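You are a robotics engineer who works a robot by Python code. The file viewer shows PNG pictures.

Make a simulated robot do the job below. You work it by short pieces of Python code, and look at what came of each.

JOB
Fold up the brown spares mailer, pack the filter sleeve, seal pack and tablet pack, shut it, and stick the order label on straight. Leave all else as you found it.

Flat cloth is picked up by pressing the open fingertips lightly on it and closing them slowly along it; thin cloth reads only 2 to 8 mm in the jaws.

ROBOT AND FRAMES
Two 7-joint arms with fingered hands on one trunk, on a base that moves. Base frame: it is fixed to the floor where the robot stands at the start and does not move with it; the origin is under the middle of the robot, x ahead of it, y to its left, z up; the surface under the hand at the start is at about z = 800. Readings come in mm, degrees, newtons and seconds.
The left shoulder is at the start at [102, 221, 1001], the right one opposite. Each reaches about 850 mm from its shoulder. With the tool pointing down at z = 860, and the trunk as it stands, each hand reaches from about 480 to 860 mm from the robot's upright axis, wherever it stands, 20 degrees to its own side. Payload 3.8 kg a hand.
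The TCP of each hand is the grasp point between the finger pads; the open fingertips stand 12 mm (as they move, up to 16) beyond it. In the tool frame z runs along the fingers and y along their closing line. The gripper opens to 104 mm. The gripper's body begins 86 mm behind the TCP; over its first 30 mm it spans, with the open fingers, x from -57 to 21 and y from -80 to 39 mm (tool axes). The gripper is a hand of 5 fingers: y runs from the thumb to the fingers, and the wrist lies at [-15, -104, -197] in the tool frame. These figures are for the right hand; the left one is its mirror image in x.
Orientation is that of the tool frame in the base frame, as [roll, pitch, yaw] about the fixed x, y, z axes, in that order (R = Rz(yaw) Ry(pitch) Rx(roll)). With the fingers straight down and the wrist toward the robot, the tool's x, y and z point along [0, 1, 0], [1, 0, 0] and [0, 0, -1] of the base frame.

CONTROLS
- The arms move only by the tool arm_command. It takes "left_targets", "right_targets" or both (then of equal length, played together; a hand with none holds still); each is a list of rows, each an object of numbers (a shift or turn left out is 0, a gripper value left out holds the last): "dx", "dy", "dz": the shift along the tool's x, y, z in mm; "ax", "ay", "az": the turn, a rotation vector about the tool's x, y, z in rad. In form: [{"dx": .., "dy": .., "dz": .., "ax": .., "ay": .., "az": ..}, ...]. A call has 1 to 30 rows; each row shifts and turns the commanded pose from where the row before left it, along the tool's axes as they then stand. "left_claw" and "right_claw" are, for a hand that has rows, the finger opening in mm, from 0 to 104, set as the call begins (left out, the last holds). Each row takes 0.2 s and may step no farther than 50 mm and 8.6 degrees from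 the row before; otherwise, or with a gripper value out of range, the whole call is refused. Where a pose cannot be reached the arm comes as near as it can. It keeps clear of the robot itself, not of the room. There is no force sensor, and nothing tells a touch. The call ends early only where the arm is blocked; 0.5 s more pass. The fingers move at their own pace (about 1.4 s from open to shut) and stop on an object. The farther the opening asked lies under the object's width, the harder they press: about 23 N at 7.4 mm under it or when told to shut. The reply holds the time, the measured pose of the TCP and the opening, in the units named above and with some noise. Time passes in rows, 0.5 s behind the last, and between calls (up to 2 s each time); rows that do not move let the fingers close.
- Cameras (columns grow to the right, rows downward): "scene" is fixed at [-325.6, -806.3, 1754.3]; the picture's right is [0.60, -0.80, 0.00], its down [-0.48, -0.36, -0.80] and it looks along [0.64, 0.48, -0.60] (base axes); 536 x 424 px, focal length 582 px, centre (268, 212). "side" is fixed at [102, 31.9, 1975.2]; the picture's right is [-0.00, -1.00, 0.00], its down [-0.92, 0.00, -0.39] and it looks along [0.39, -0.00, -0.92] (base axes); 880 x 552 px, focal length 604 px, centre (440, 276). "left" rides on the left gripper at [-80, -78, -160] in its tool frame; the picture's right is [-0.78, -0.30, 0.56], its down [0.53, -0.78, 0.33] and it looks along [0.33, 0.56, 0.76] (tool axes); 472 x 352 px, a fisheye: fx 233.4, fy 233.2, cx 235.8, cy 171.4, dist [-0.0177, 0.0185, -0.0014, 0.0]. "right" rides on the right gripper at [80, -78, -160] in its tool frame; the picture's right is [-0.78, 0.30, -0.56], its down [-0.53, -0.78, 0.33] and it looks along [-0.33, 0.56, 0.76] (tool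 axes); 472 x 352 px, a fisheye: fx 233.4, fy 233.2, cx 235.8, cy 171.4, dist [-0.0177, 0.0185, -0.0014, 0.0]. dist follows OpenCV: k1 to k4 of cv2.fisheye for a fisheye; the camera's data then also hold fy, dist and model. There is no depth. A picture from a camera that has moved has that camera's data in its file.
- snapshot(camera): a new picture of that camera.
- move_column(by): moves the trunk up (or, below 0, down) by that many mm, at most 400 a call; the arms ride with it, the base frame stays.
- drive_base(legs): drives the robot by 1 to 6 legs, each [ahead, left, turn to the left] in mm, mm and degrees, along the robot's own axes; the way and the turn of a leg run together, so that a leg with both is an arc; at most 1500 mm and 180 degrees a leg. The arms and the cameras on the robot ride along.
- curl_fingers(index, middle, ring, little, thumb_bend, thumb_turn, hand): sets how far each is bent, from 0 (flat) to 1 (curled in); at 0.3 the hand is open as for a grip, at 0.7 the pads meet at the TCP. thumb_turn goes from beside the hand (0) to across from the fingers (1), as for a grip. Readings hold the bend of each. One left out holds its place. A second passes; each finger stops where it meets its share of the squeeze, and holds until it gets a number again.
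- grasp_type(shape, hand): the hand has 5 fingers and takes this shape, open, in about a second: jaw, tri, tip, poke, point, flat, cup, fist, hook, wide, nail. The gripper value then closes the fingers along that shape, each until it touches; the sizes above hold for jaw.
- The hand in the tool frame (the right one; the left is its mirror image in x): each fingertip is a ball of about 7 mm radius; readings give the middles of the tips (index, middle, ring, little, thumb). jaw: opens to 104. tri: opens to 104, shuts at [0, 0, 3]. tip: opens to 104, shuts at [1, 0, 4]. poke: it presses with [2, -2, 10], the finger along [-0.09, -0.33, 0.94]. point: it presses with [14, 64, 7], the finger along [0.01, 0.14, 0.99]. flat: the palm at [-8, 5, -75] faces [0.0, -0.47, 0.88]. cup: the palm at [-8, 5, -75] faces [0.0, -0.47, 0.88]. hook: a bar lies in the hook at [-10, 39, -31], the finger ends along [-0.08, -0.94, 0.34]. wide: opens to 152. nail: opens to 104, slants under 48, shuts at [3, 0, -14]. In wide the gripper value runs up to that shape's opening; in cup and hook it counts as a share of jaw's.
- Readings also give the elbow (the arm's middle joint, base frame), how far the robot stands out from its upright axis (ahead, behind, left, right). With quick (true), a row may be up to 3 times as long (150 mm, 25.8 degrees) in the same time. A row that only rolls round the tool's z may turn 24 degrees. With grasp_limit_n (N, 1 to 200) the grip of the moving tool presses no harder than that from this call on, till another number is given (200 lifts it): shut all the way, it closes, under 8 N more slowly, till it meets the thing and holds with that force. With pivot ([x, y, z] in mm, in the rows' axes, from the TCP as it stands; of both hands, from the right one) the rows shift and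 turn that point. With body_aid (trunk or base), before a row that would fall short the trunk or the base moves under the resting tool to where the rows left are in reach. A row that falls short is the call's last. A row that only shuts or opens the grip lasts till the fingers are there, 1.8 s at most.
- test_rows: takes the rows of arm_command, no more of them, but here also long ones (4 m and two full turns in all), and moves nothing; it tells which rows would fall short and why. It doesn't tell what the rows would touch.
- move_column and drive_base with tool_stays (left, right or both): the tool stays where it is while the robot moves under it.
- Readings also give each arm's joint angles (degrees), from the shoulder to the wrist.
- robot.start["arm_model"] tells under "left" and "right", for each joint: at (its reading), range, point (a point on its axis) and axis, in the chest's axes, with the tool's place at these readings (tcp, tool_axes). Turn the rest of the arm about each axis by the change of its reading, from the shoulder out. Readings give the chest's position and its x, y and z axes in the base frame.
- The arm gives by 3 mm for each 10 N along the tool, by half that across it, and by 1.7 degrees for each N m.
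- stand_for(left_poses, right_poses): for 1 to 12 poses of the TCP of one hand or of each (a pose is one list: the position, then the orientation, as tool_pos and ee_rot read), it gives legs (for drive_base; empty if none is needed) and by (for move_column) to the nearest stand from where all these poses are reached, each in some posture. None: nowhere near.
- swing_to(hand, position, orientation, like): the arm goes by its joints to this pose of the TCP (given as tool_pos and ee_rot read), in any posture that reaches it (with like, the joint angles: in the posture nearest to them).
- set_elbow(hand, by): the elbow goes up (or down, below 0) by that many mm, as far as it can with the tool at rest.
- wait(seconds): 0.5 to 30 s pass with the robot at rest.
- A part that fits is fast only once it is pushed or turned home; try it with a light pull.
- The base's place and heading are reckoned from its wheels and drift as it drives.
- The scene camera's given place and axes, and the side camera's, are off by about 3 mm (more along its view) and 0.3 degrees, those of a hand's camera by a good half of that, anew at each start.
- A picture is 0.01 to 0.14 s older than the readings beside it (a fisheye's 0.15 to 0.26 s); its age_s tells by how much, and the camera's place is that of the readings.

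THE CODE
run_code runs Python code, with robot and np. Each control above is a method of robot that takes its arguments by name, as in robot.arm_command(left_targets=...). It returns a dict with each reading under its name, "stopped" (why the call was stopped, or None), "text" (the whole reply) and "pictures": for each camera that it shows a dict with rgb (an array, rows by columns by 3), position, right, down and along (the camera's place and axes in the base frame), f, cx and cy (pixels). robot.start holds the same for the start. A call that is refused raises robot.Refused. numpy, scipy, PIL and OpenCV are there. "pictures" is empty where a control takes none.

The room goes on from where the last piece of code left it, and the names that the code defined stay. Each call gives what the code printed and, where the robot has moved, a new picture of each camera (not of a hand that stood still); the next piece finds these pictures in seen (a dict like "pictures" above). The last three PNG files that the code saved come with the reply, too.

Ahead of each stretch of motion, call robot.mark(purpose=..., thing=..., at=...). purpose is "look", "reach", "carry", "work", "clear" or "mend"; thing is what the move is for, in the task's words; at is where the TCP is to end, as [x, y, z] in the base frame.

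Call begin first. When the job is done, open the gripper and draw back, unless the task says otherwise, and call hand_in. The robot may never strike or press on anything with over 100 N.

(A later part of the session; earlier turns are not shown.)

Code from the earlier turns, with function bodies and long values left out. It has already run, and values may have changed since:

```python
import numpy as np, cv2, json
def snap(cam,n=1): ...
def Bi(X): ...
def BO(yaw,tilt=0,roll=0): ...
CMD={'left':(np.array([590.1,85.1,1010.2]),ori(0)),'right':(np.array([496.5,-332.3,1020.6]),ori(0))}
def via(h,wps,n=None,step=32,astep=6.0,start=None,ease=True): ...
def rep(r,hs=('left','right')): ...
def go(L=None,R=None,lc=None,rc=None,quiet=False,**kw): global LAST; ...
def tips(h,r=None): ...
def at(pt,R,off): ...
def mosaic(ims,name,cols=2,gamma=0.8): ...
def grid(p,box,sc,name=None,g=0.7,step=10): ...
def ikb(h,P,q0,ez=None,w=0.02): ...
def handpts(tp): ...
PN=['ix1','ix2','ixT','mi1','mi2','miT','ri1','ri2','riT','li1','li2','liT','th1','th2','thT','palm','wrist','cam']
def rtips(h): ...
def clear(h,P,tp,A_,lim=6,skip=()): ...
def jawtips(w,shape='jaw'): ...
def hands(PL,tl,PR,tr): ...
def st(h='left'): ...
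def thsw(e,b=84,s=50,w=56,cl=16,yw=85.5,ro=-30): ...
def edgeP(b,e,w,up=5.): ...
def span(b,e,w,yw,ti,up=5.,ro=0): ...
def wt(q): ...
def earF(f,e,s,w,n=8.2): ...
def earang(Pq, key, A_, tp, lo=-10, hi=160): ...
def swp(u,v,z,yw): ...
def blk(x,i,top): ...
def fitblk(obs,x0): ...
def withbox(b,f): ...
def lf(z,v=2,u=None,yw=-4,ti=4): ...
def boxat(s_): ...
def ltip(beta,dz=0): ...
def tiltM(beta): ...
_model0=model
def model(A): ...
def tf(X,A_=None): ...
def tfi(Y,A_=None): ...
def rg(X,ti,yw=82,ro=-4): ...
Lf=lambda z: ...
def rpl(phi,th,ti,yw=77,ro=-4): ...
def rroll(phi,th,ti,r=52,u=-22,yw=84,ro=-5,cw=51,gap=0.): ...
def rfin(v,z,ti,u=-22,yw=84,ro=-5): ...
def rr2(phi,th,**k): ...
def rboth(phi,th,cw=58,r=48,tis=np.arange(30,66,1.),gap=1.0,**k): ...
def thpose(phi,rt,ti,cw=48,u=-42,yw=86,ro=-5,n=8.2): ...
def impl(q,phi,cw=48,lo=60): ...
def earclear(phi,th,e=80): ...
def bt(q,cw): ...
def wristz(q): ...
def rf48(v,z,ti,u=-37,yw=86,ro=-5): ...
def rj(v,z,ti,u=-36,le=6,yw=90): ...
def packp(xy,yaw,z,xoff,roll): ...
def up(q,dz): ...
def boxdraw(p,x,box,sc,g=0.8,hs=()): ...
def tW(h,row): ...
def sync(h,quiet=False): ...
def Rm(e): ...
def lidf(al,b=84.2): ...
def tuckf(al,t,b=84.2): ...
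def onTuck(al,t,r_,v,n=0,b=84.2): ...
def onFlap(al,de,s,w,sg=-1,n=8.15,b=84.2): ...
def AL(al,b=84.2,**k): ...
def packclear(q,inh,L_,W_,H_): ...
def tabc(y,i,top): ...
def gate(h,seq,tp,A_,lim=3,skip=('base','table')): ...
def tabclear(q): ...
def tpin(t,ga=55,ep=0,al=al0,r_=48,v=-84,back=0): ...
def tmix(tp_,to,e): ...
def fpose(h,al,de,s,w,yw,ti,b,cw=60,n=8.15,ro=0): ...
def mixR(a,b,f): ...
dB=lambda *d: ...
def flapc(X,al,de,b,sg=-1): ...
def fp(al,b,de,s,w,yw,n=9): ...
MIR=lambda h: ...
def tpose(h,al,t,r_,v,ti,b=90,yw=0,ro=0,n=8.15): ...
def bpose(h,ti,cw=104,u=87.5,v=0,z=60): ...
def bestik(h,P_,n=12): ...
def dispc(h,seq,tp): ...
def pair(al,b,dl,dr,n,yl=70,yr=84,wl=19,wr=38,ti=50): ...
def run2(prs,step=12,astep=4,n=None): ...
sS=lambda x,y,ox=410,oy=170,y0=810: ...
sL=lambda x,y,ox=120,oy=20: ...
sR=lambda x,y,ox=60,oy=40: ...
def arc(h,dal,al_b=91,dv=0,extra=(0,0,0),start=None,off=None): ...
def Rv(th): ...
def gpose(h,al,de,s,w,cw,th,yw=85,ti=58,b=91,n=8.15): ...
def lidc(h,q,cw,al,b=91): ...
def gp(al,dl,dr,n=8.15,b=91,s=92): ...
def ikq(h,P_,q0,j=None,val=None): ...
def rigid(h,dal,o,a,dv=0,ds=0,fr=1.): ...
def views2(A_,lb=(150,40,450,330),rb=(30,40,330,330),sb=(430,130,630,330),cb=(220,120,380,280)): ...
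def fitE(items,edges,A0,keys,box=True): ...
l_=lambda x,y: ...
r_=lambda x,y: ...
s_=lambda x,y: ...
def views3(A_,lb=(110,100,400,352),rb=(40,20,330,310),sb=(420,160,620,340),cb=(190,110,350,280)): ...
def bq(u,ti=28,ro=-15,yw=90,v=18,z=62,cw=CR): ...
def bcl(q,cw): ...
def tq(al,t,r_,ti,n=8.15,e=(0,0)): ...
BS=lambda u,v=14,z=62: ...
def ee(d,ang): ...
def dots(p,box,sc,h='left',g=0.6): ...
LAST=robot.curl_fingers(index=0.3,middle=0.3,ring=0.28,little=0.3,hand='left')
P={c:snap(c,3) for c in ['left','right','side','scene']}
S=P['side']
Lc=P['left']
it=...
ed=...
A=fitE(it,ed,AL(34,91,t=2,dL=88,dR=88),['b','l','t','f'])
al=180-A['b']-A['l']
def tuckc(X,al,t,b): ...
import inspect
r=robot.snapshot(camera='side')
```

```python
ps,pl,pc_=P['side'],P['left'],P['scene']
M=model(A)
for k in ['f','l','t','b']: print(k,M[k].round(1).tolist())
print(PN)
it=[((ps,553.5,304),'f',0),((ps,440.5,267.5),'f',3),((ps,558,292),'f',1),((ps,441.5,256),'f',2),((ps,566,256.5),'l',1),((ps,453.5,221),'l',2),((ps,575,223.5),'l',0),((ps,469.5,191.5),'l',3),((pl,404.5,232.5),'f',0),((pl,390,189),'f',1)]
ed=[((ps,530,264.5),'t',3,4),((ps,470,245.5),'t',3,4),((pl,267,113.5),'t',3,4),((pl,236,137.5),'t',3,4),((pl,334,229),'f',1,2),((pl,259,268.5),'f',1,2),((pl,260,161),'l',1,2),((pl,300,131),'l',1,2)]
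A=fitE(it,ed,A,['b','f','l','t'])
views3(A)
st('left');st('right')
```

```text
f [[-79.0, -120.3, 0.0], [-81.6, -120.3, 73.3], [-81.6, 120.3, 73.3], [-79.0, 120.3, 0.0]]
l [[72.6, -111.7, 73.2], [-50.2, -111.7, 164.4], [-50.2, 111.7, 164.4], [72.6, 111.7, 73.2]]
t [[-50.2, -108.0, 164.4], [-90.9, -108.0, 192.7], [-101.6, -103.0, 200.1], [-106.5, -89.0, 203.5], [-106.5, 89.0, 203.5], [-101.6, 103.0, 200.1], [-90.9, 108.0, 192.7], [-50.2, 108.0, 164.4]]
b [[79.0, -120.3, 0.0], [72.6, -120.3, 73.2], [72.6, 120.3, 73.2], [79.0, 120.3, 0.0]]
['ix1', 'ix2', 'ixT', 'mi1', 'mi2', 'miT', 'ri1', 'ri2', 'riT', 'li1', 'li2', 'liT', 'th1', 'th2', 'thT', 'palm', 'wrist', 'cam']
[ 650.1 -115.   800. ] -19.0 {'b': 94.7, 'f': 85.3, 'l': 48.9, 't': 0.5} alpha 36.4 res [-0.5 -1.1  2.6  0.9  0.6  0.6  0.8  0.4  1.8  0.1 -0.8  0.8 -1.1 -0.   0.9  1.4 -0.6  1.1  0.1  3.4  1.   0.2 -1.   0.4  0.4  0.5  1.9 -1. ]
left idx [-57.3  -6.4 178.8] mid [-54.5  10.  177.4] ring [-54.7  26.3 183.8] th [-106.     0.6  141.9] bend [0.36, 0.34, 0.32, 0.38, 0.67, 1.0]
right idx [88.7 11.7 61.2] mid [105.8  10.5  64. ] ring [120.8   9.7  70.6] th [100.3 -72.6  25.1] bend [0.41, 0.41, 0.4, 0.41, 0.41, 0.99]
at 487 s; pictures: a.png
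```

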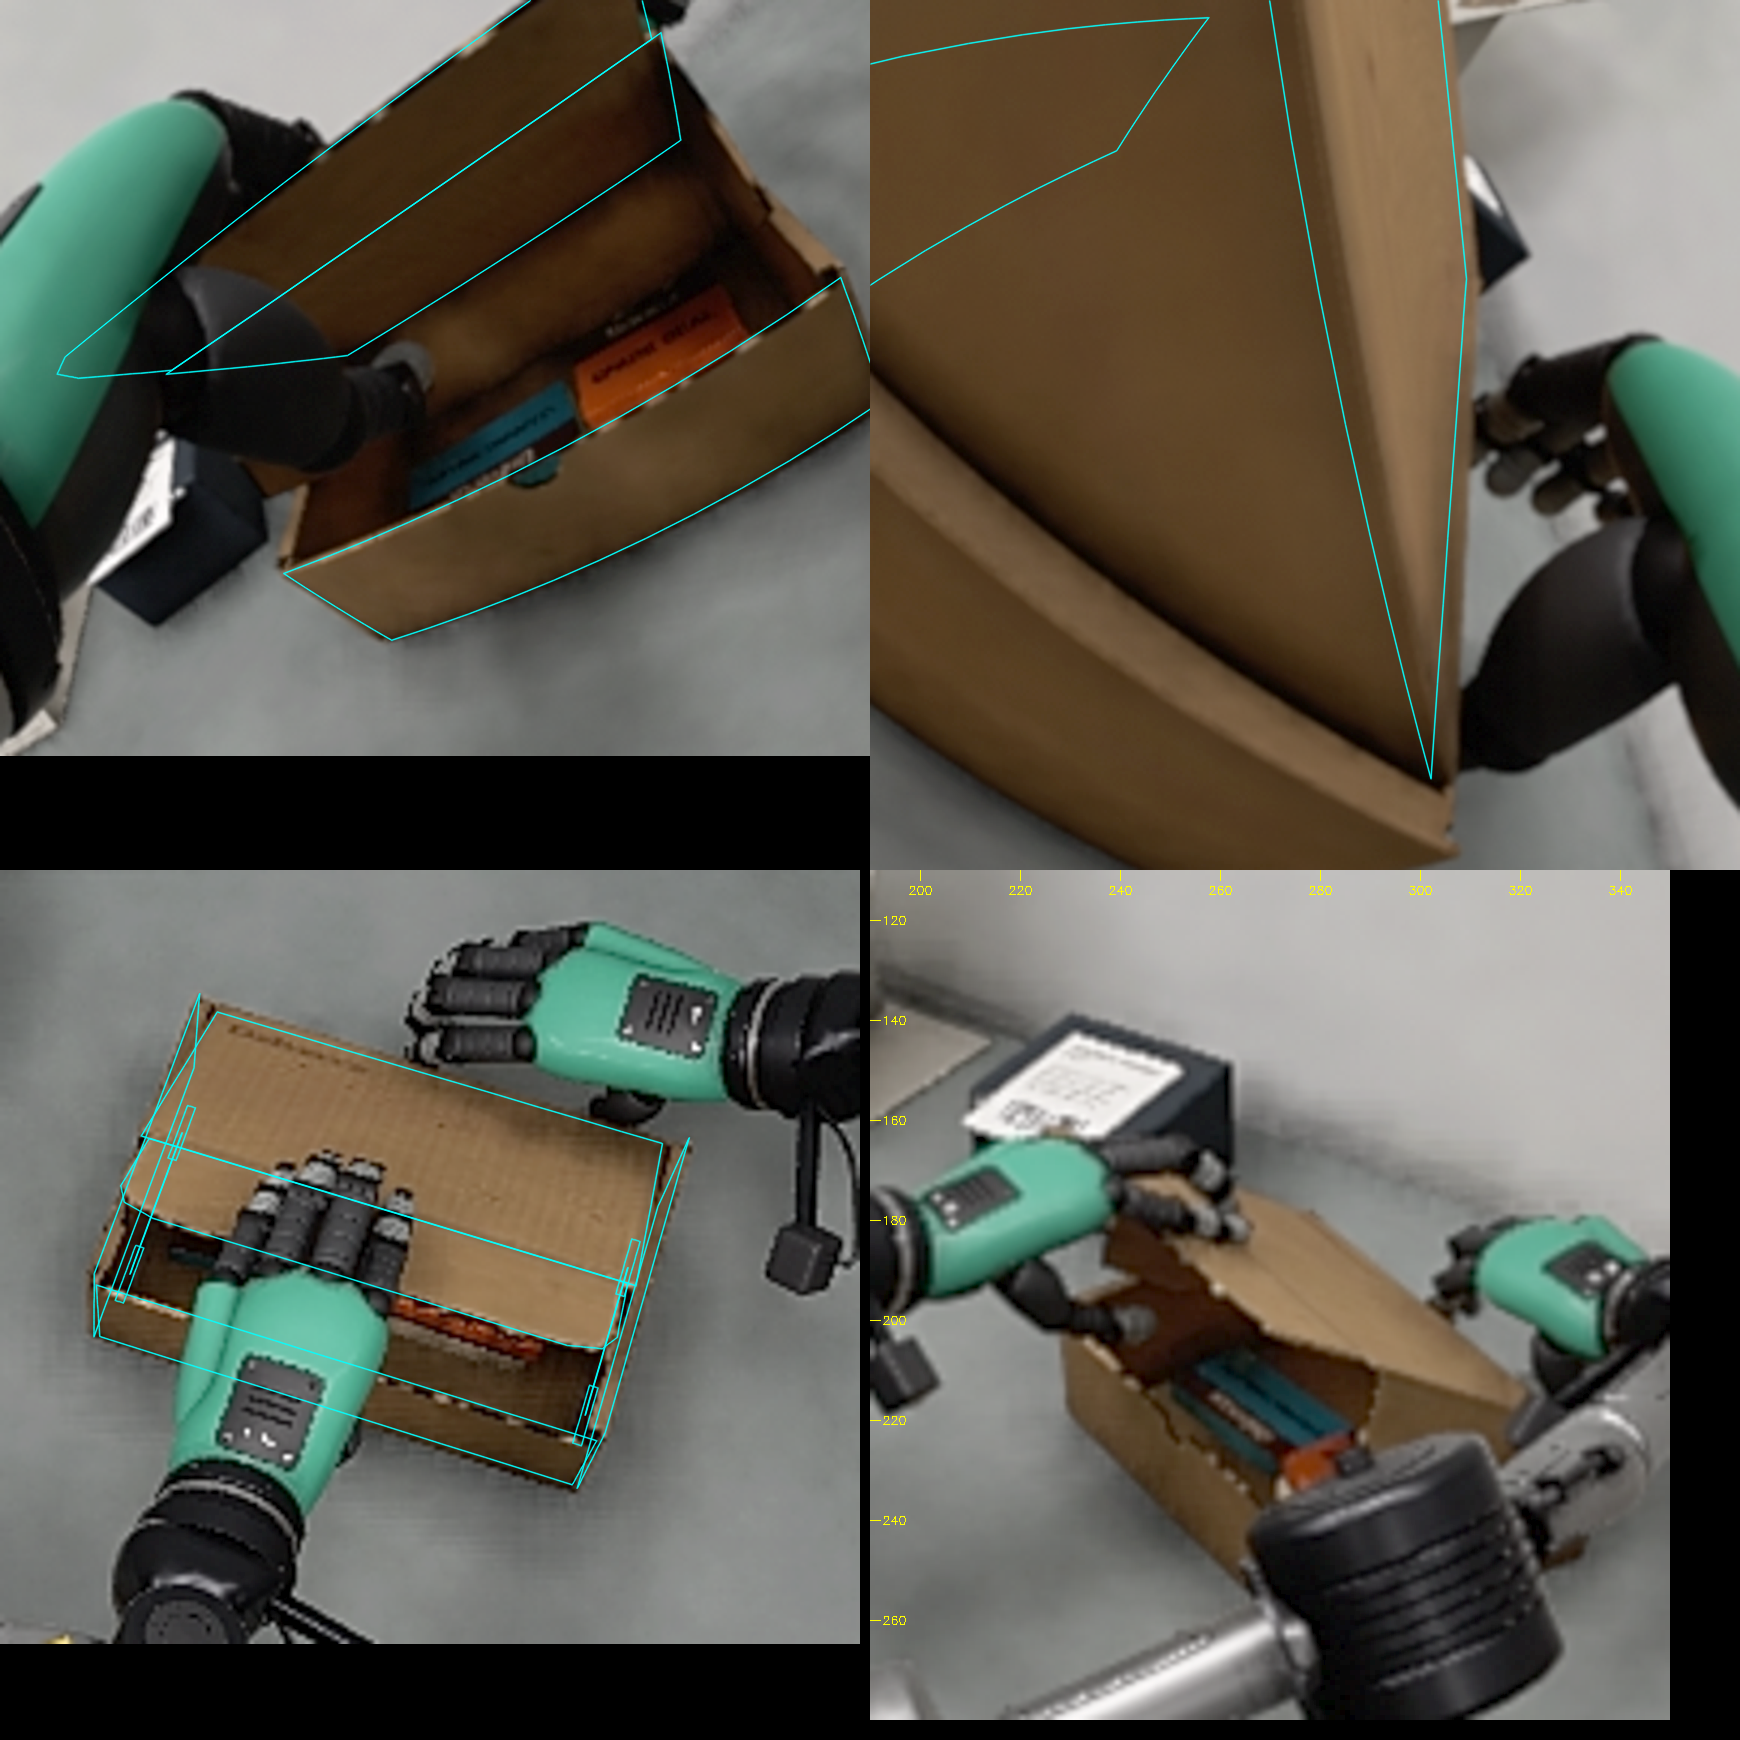

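```python
bb=92.
FP=np.array([2.5,56,4.5])
def tq(al,t,r_,ti,n=8.15,e=(0,0),v=2.5):
    return at(onTuck(al,t,r_,v,n,bb)+dB(e[0],0,e[1]),BO(0,ti),FP)
TL=rtips('left');print(TL)
Xn=Bi(CMD['left'][0]+CMD['left'][1]@np.array([2.5,52.5,5]));print(Xn,tuckc(Xn,36.4,0.5,bb),tuckc(Xn,36.4,0.5,94.7))
TL0=TL.copy();TL0[:4]=jawtips(104)[:4]
path=[(41,0,22,38),(45,0,42,36),(46,0,58,34),(36,2,58,22),(24,5,57,12),(10,8,56,6),(3,12,54,5),(3,33,50,5),(5,50,47,8),(8,62,46,14),(11,70,46,20),(16,78,46,25),(22,87,46,30),(27,95,46,35),(29,101,46,38),(21,98,46,38)]
q=np.array(LAST['left_joint angles'])
for al,t,r_,ti in path:
    p=tq(al,t,r_,ti);A_=AL(al,bb,t=t);q,e,el=ikb('left',p,q)
    print((al,t,r_,ti),'tip',Bi(p[0]+p[1]@FP).round(0),'q',q.round(0),round(e,1),'elb',el.round(0),[c for c in clear('left',p,TL0,A_,14) if not(c[1]=='t' and c[2] in('ixT','miT','riT'))][:5])
```

```text
[[  5.7  52.1   3.7]
 [-10.7  53.2   6.3]
 [-27.   56.8   1. ]
 [-42.2  51.6 -16.2]
 [ -0.3  -9.1   2.7]]
[-56.7   2.3 178.7] [16.5  5.9] [13.9  8.1]
(41, 0, 22, 38) tip [-50.   3. 194.] q [129.  26. -98. 122.  29. -73.  95.] 0.0 elb [ 360.  324. 1097.] [(-7.3, 't', 'ix2'), (-6.0, 't', 'li2'), (-5.4, 't', 'ix1'), (-4.6, 't', 'liT'), (-1.1, 't', 'mi1')]
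(45, 0, 42, 36) tip [-56.   2. 217.] q [132.  27. -95. 121.  37. -72.  91.] 0.0 elb [ 354.  326. 1110.] [(-2.4, 't', 'ix2'), (2.0, 't', 'mi2'), (2.4, 't', 'liT'), (3.4, 't', 'ri2'), (8.1, 't', 'li2')]
(46, 0, 58, 34) tip [-64.   2. 231.] q [134.  27. -93. 121.  42. -73.  88.] 0.0 elb [ 349.  329. 1119.] [(7.5, 't', 'ix2'), (9.6, 't', 'mi2'), (11.2, 't', 'liT'), (12.8, 't', 'ri2')]
(36, 2, 58, 22) tip [-91.   2. 203.] q [134.  28. -90. 121.  58. -76.  82.] 0.0 elb [ 346.  331. 1122.] [(12.9, 't', 'ix2')]
(24, 5, 57, 12) tip [-115.    3.  162.] q [133.  28. -89. 121.  67. -78.  80.] 0.0 elb [ 350.  330. 1116.] []
(10, 8, 56, 6) tip [-130.    2.  110.] q [130.  27. -92. 122.  68. -78.  81.] 0.0 elb [ 356.  329. 1101.] []
(3, 12, 54, 5) tip [-131.    2.   81.] q [128.  27. -94. 123.  65. -76.  83.] 0.0 elb [ 361.  328. 1090.] []
(3, 33, 50, 5) tip [-124.    2.   64.] q [126.  26. -96. 122.  62. -75.  83.] 0.0 elb [ 365.  325. 1081.] []
(5, 50, 47, 8) tip [-115.    3.   59.] q [125.  26. -98. 123.  57. -74.  85.] 0.0 elb [ 366.  324. 1077.] []
(8, 62, 46, 14) tip [-109.    2.   62.] q [ 124.   27. -100.  125.   48.  -74.   90.] 0.0 elb [ 367.  326. 1071.] [(13.0, 'f', 'riT'), (13.4, 'f', 'miT'), (13.5, 'f', 'ixT')]
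(11, 70, 46, 20) tip [-104.    2.   67.] q [ 123.   27. -102.  128.   39.  -75.   95.] 0.0 elb [ 368.  327. 1066.] [(8.8, 'f', 'miT'), (9.1, 'f', 'ixT'), (9.1, 'f', 'riT')]
(16, 78, 46, 25) tip [-99.   2.  79.] q [ 123.   27. -103.  129.   32.  -76.   97.] 0.0 elb [ 368.  327. 1064.] [(6.6, 'f', 'miT'), (7.5, 'f', 'ixT'), (9.8, 'f', 'riT')]
(22, 87, 46, 30) tip [-92.   3.  93.] q [ 123.   27. -104.  129.   26.  -77.   99.] 0.0 elb [ 369.  327. 1062.] []
(27, 95, 46, 35) tip [-85.   3. 103.] q [ 122.   26. -106.  129.   19.  -78.  102.] 0.0 elb [ 370.  325. 1059.] []
(29, 101, 46, 38) tip [-79.   3. 106.] q [ 121.   26. -107.  128.   14.  -78.  103.] 0.0 elb [ 372.  323. 1055.] []
(21, 98, 46, 38) tip [-85.   3.  85.] q [ 119.   25. -109.  129.   11.  -79.  105.] 0.0 elb [ 375.  321. 1044.] [(7.7, 'f', 'miT'), (8.4, 'f', 'ixT'), (11.3, 'f', 'riT')]
at 487 s; pictures: none, as the robot has not moved
```

```python
W=[tq(41,0,22,33),tq(45,0,42,27),tq(46,0,57,21)]
L=via('left',W,n=4,ease=False)
for p in L: print(Bi(p[0]+p[1]@FP).round(0))
robot.mark(purpose='reach',thing='tuck flap of the mailer',at=[float(x) for x in L[-1][0]])
go(L=L);st('left');st('right');print(rtips('left'))
for c in ['left','right','side','scene']: P[c]=snap(c,2)
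A=AL(46,bb,t=0);views3(A,lb=(110,40,420,330))
```

```text
[-51.   2. 192.]
[-52.   3. 208.]
[-58.   2. 222.]
[-64.   2. 230.]
t 488.1 stopped: None
  left box [-116.4    0.2  214.3] err [ 1.1 -0.2 -0. ] rot err [ 0.2  0.2 -0. ] w 51.1 q [137  25 -89 112  63 -74  76] elb [ 345  318 1135]
left idx [-62.2  -5.4 232.6] mid [-59.9  11.6 231.6] ring [-57.3  28.9 238.5] th [-124.     0.5  208.5] bend [0.32, 0.3, 0.28, 0.3, 0.68, 1.0]
right idx [89.9 12.  61.1] mid [105.8  10.3  63.7] ring [120.8   9.6  70.3] th [100.5 -72.8  24.8] bend [0.4, 0.41, 0.4, 0.41, 0.41, 0.99]
[[  5.5  57.2   2.1]
 [-11.5  59.    3.9]
 [-28.8  63.8  -1.6]
 [-42.8  57.5 -18.7]
 [ -0.3  -9.1   2.7]]
at 488 s; pictures: scene, left, side, a.png
```

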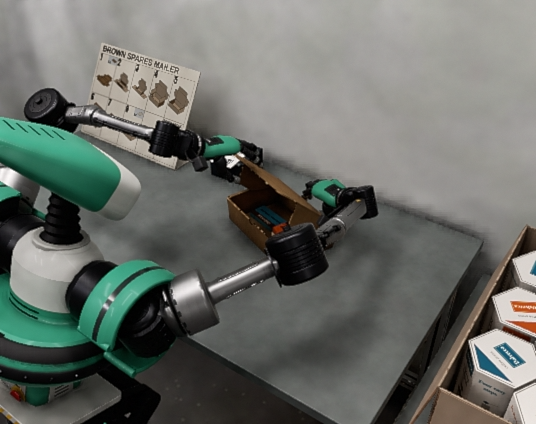

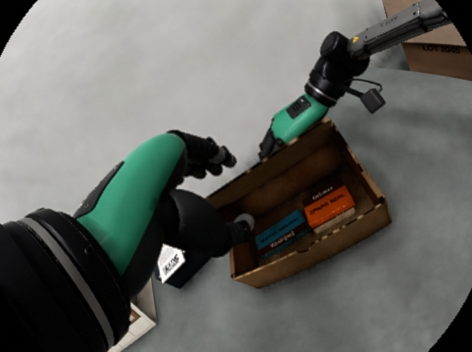

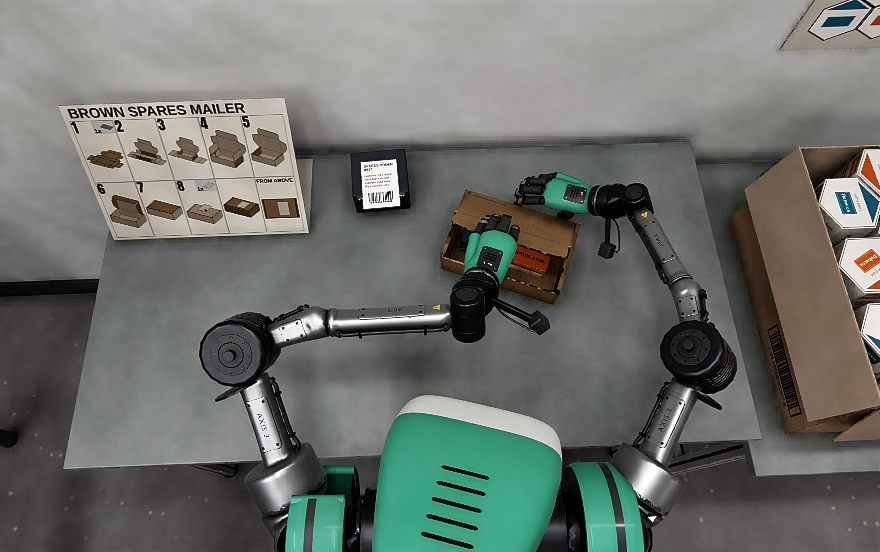

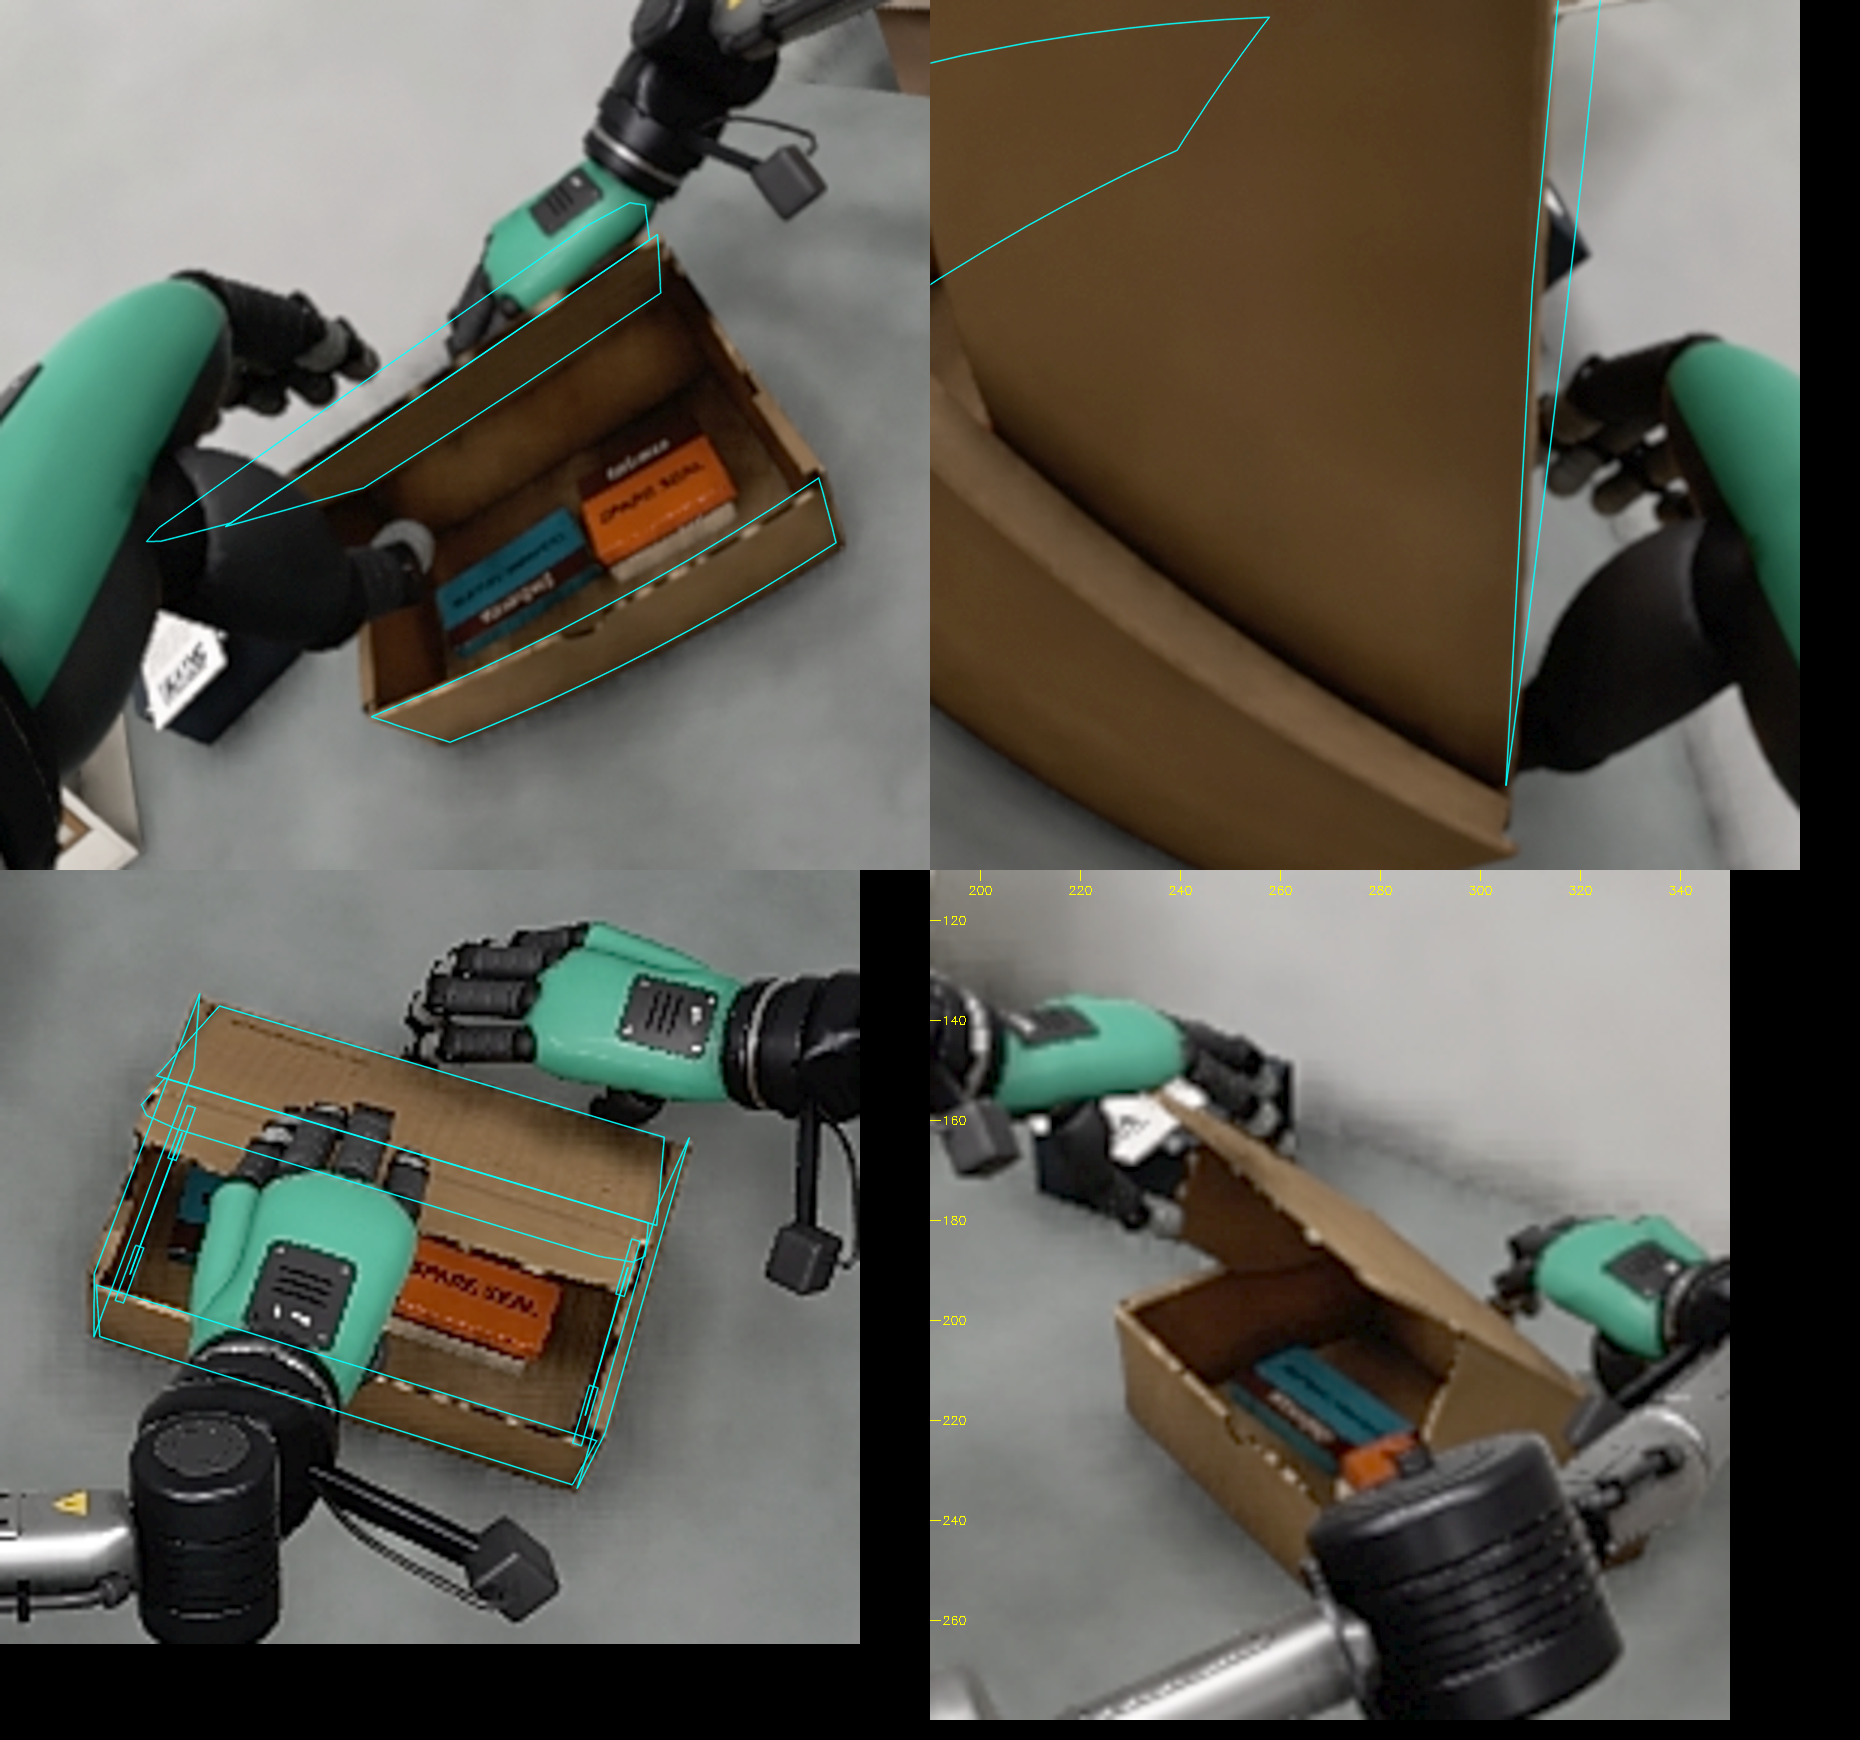

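```python
for c in ['left','right','side','scene']: P[c]=snap(c,3)
mosaic([grid(P['side'],(430,175,600,315),5.5,step=10),grid(P['left'],(190,105,400,295),4.3,step=10),grid(P['scene'],(215,140,345,255),6.7,step=10),grid(P['right'],(0,0,472,352),2,step=40)],'a.png',gamma=1.0)
```

```text
at 488 s; pictures: a.png
```

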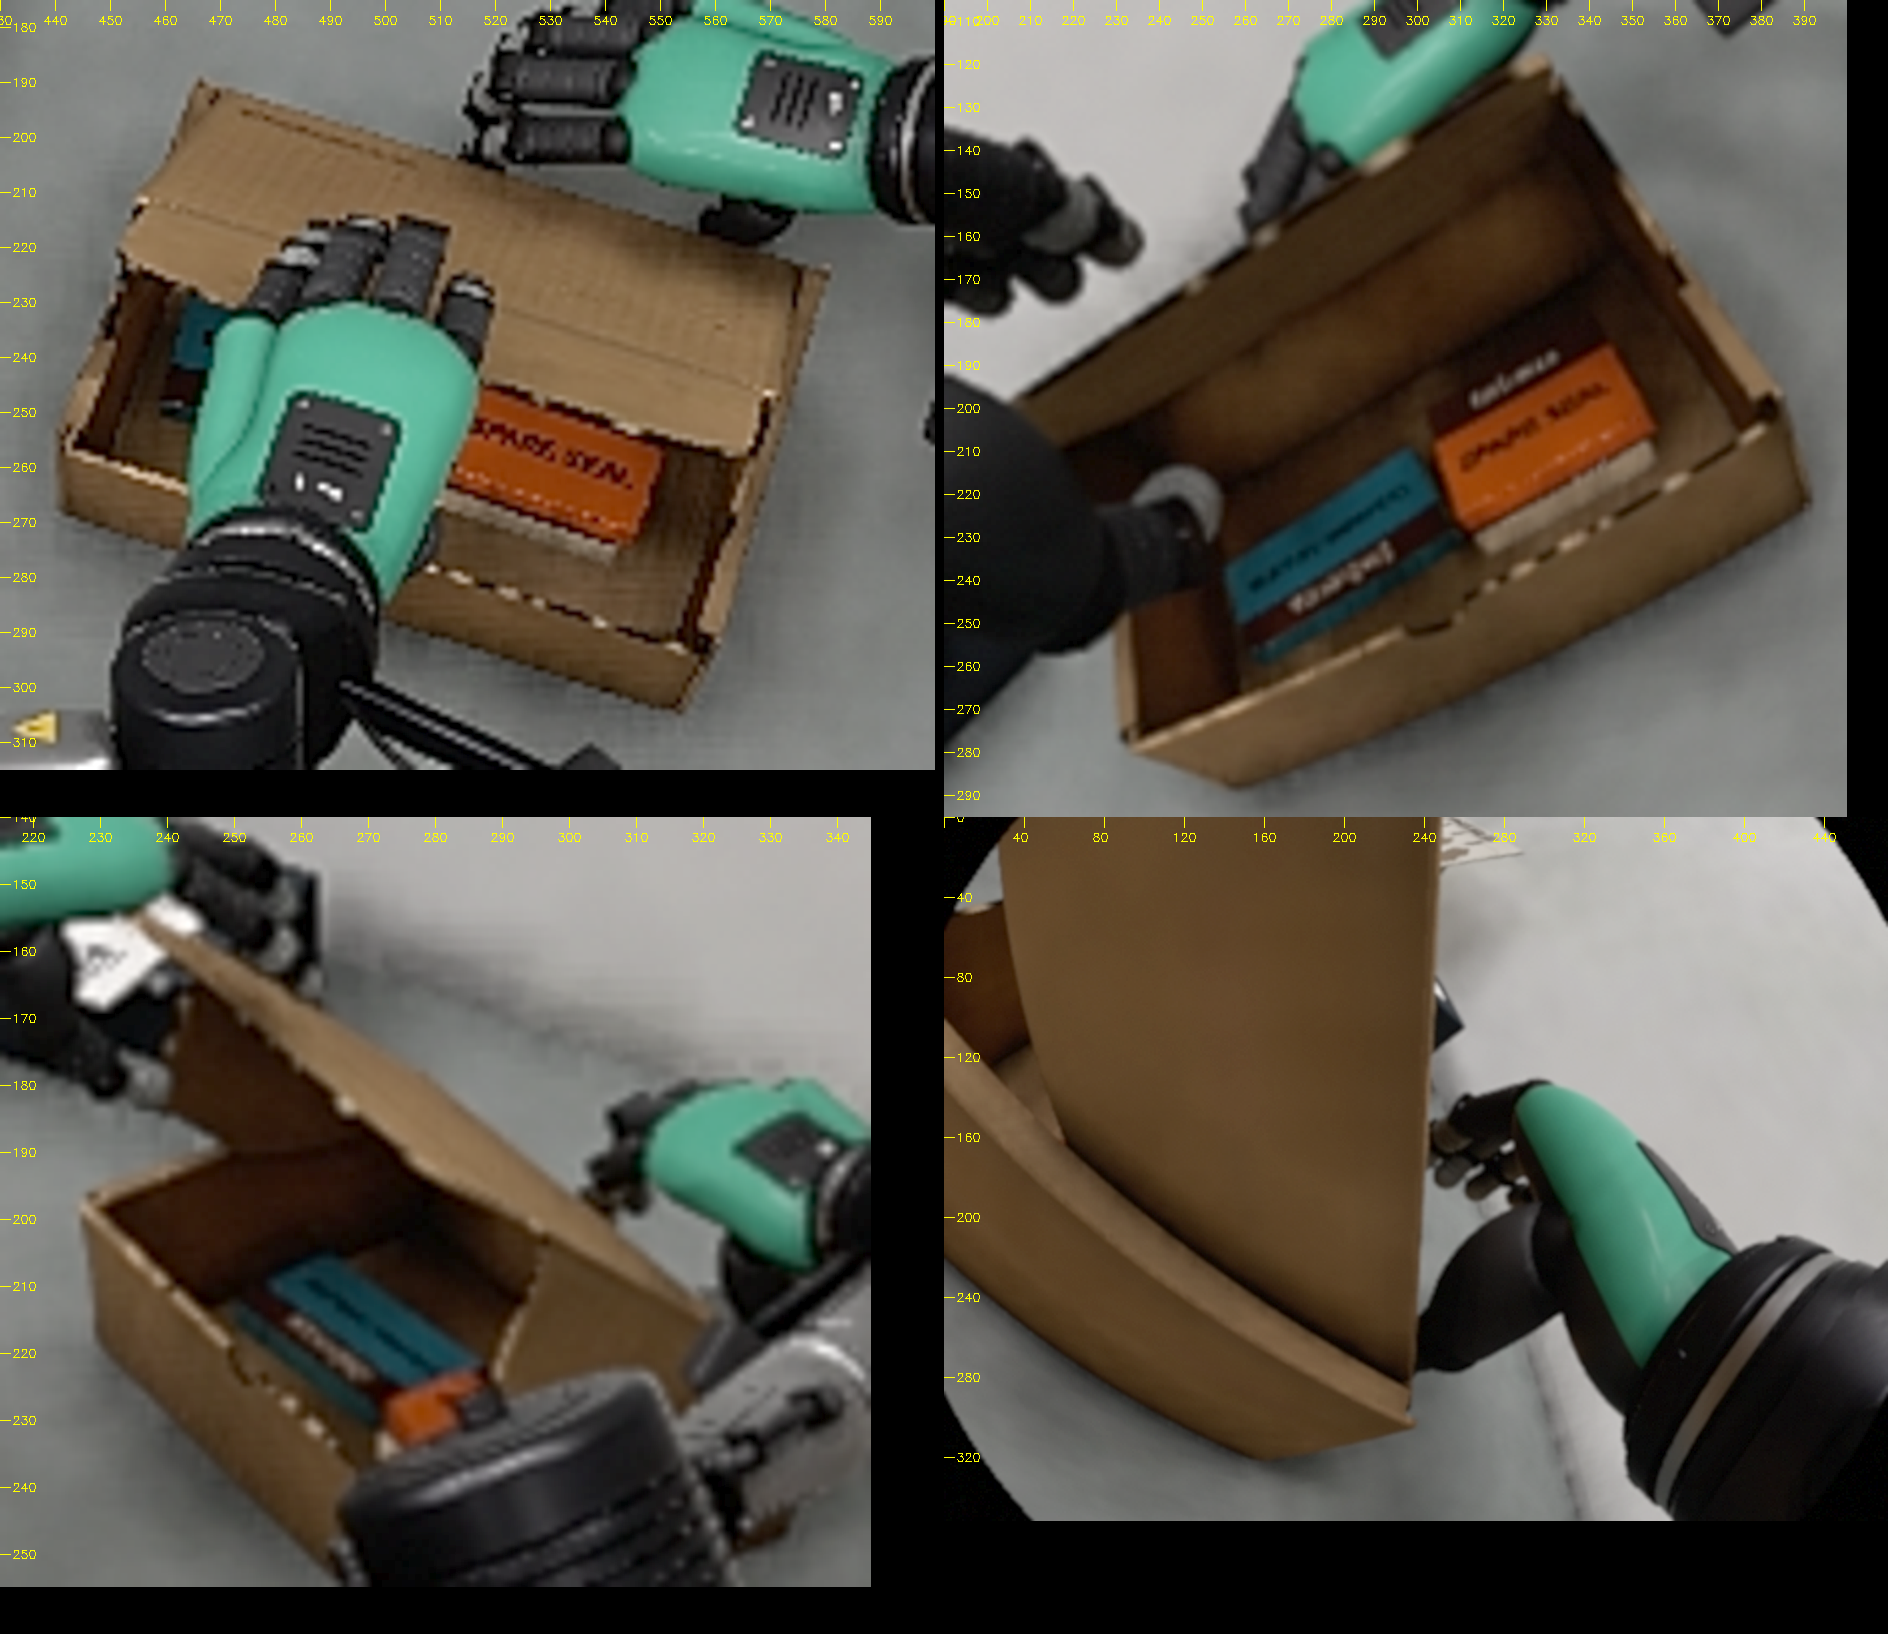

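```python
ps,pl,pc_=P['side'],P['left'],P['scene']
it=[((ps,553.5,304),'f',0),((ps,440.5,267.5),'f',3),((ps,558,292),'f',1),((ps,441.5,256),'f',2),((ps,568.8,246.5),'l',1),((ps,455.5,211.3),'l',2),((ps,575,223.5),'l',0),((ps,469.5,191.5),'l',3),((pl,391,222),'f',0),((pl,384.5,199.5),'f',1),((pl,232,279),'f',2),((pl,257.5,287.5),'f',3)]
ed=[((ps,530,248.6),'t',3,4),((ps,555,256.3),'t',3,4),((ps,468,229.2),'t',3,4),((pl,293,141),'t',3,4),((pl,264.5,159.5),'t',3,4),((pl,248,171.5),'t',3,4),((pl,324.5,237.5),'f',1,2),((pl,360,217),'f',1,2),((pl,280,258),'f',1,2),((pc_,266.5,182.3),'t',3,4),((pc_,251,169.5),'t',3,4)]
A=fitE(it,ed,AL(42,bb,t=0),['b','f','l','t'])
views3(A,lb=(150,60,420,330))
st('left');st('right')
for k in ['t']: print(model(A)[k].round(1))
```

```text
[ 649.  -114.3  800. ] -19.6 {'b': 92.9, 'f': 85.0, 'l': 43.3, 't': 1.5} alpha 43.8 res [-1.3 -0.2  2.1  0.7 -0.3  1.8  0.2  0.4  2.   0.5 -0.4 -0.2 -0.8  0.1  1.5  0.6 -2.3  0.4 -1.4  1.8  1.1  0.1  1.9 -0.1  0.4  0.2  0.5  0.  -0.8  0.3  1.4  1.3 -1.2 -0.4 -0.1]
left idx [-60.8  -6.2 232.6] mid [-58.7  10.8 231.6] ring [-56.3  28.1 238.5] th [-122.7   -1.   208.5] bend [0.32, 0.3, 0.28, 0.3, 0.68, 1.0]
right idx [91.1 12.8 61.1] mid [107.   11.2  63.7] ring [122.   10.7  70.3] th [102.5 -71.9  24.8] bend [0.4, 0.41, 0.4, 0.41, 0.41, 0.99]
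[[ -35.1 -108.   179.3]
 [ -71.8 -108.   212.6]
 [ -81.4 -103.   221.4]
 [ -85.8  -89.   225.4]
 [ -85.8   89.   225.4]
 [ -81.4  103.   221.4]
 [ -71.8  108.   212.6]
 [ -35.1  108.   179.3]]
at 488 s; pictures: a.png
```

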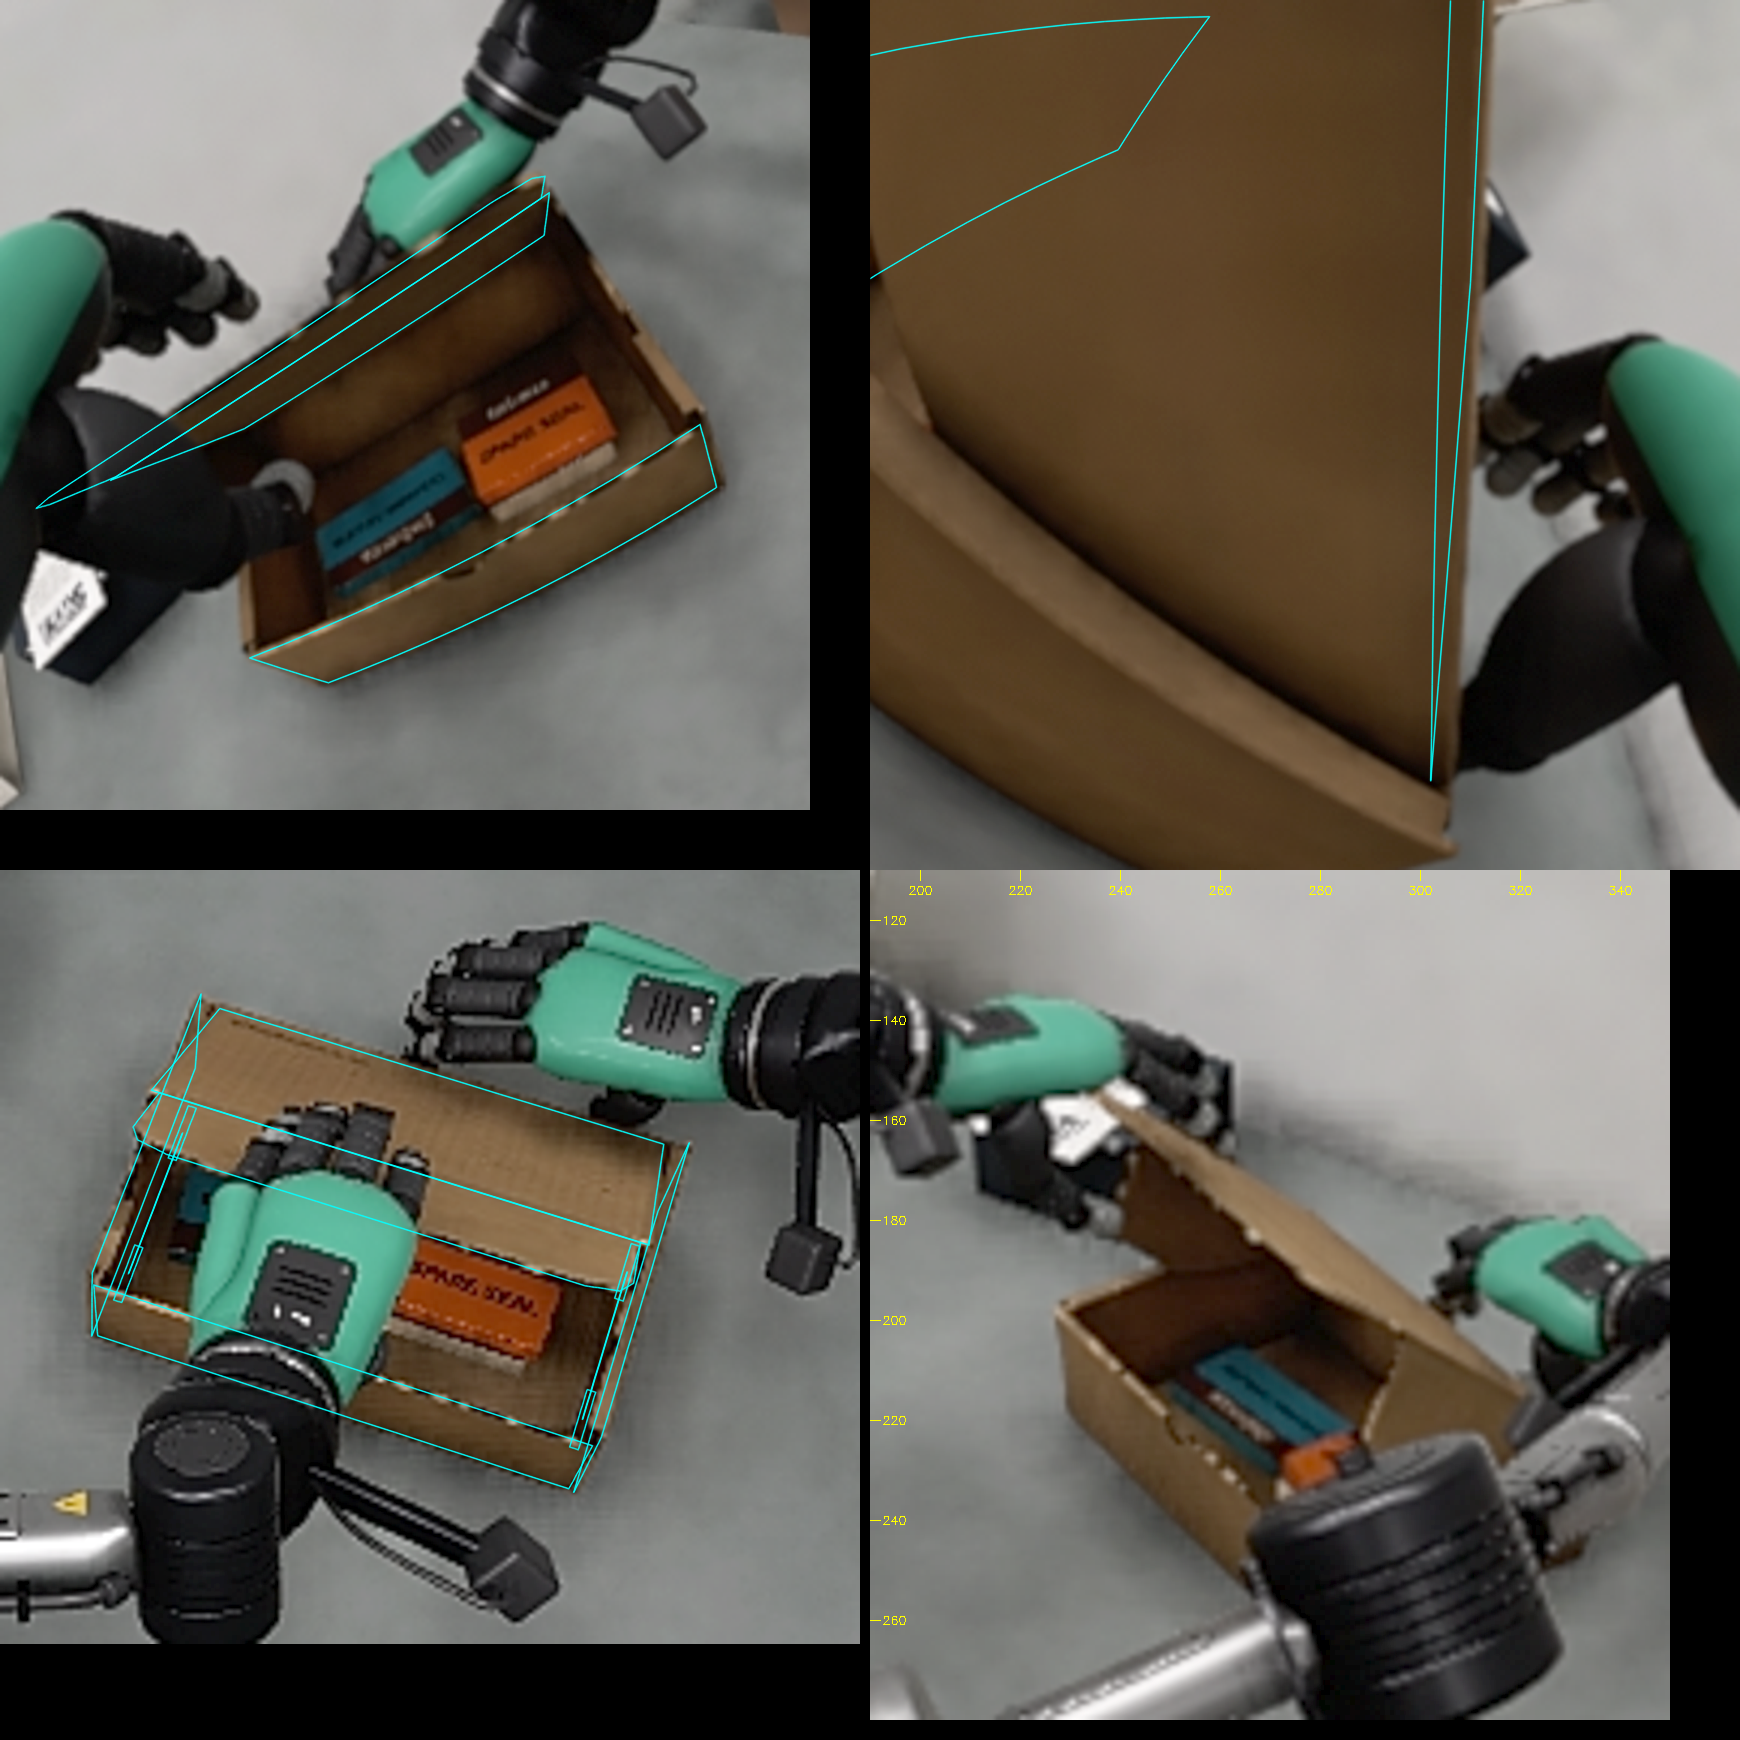

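```python
FP=np.array([3,58,3.]);bb=92.5;TL=rtips('left');TR=rtips('right')
Rn=CMD['right'];Rq=lambda du:(Rn[0]+dB(du,0,0),Rn[1])
seq=[((43.5,1.5,59.5,20),-1),((36,5,57.5,16),-3),((24,8,55,10),-4),((14,9,53,6),-4.5),((6,10,50.5,5),-5)]
L,R=run2([(tq(*a),Rq(d)) for a,d in seq],step=12)
print(len(L),[Bi(p[0]+p[1]@FP).round(0).tolist() for p in L[::2]],min(hands(l,TL,r_,TR) for l,r_ in zip(L,R)))
robot.mark(purpose='work',thing='lid and tuck flap of the mailer',at=[float(x) for x in L[-1][0]])
go(L=L,R=R);st('left');st('right');print(rtips('left'))
for c in ['left','right','side','scene']: P[c]=snap(c,2)
A=AL(6,bb,t=10);views3(A,lb=(110,40,420,330))
```

```text
14 [[-68.0, 2.0, 229.0], [-81.0, 3.0, 217.0], [-95.0, 3.0, 197.0], [-109.0, 2.0, 171.0], [-120.0, 2.0, 144.0], [-125.0, 2.0, 120.0], [-127.0, 2.0, 102.0]] 165.0
t 491.4 stopped: None
  left box [-185.5   -1.4   92.3] err [-0.5 -0.8  0.3] rot err [ 0.1 -0.3  0. ] w 52.8 q [129  28 -94 123  66 -76  82] elb [ 360  329 1098]
  right box [ 92.7 -30.7  46.8] err [ 0.7 -0.6 -0.6] rot err [ 0.  -0.2  0.2] w 76.5 q [-52 145  45  57  10  51  79] elb [ 345 -375 1068]
left idx [-126.3   -8.6   95.3] mid [-127.1    9.9   94. ] ring [-122.2   27.4   99.8] th [-194.4   -1.1   88.8] bend [0.3, 0.3, 0.28, 0.3, 0.68, 1.0]
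right idx [84.4 12.1 59.5] mid [100.9  11.2  63.5] ring [115.9  10.7  70.1] th [ 96.5 -71.9  24.6] bend [0.41, 0.41, 0.4, 0.41, 0.41, 0.99]
[[  7.2  59.3   2.4]
 [-11.3  58.4   3.6]
 [-28.8  63.8  -1.6]
 [-42.8  57.5 -18.7]
 [ -0.3  -9.1   2.7]]
at 491 s; pictures: scene, right, left, side, a.png
```

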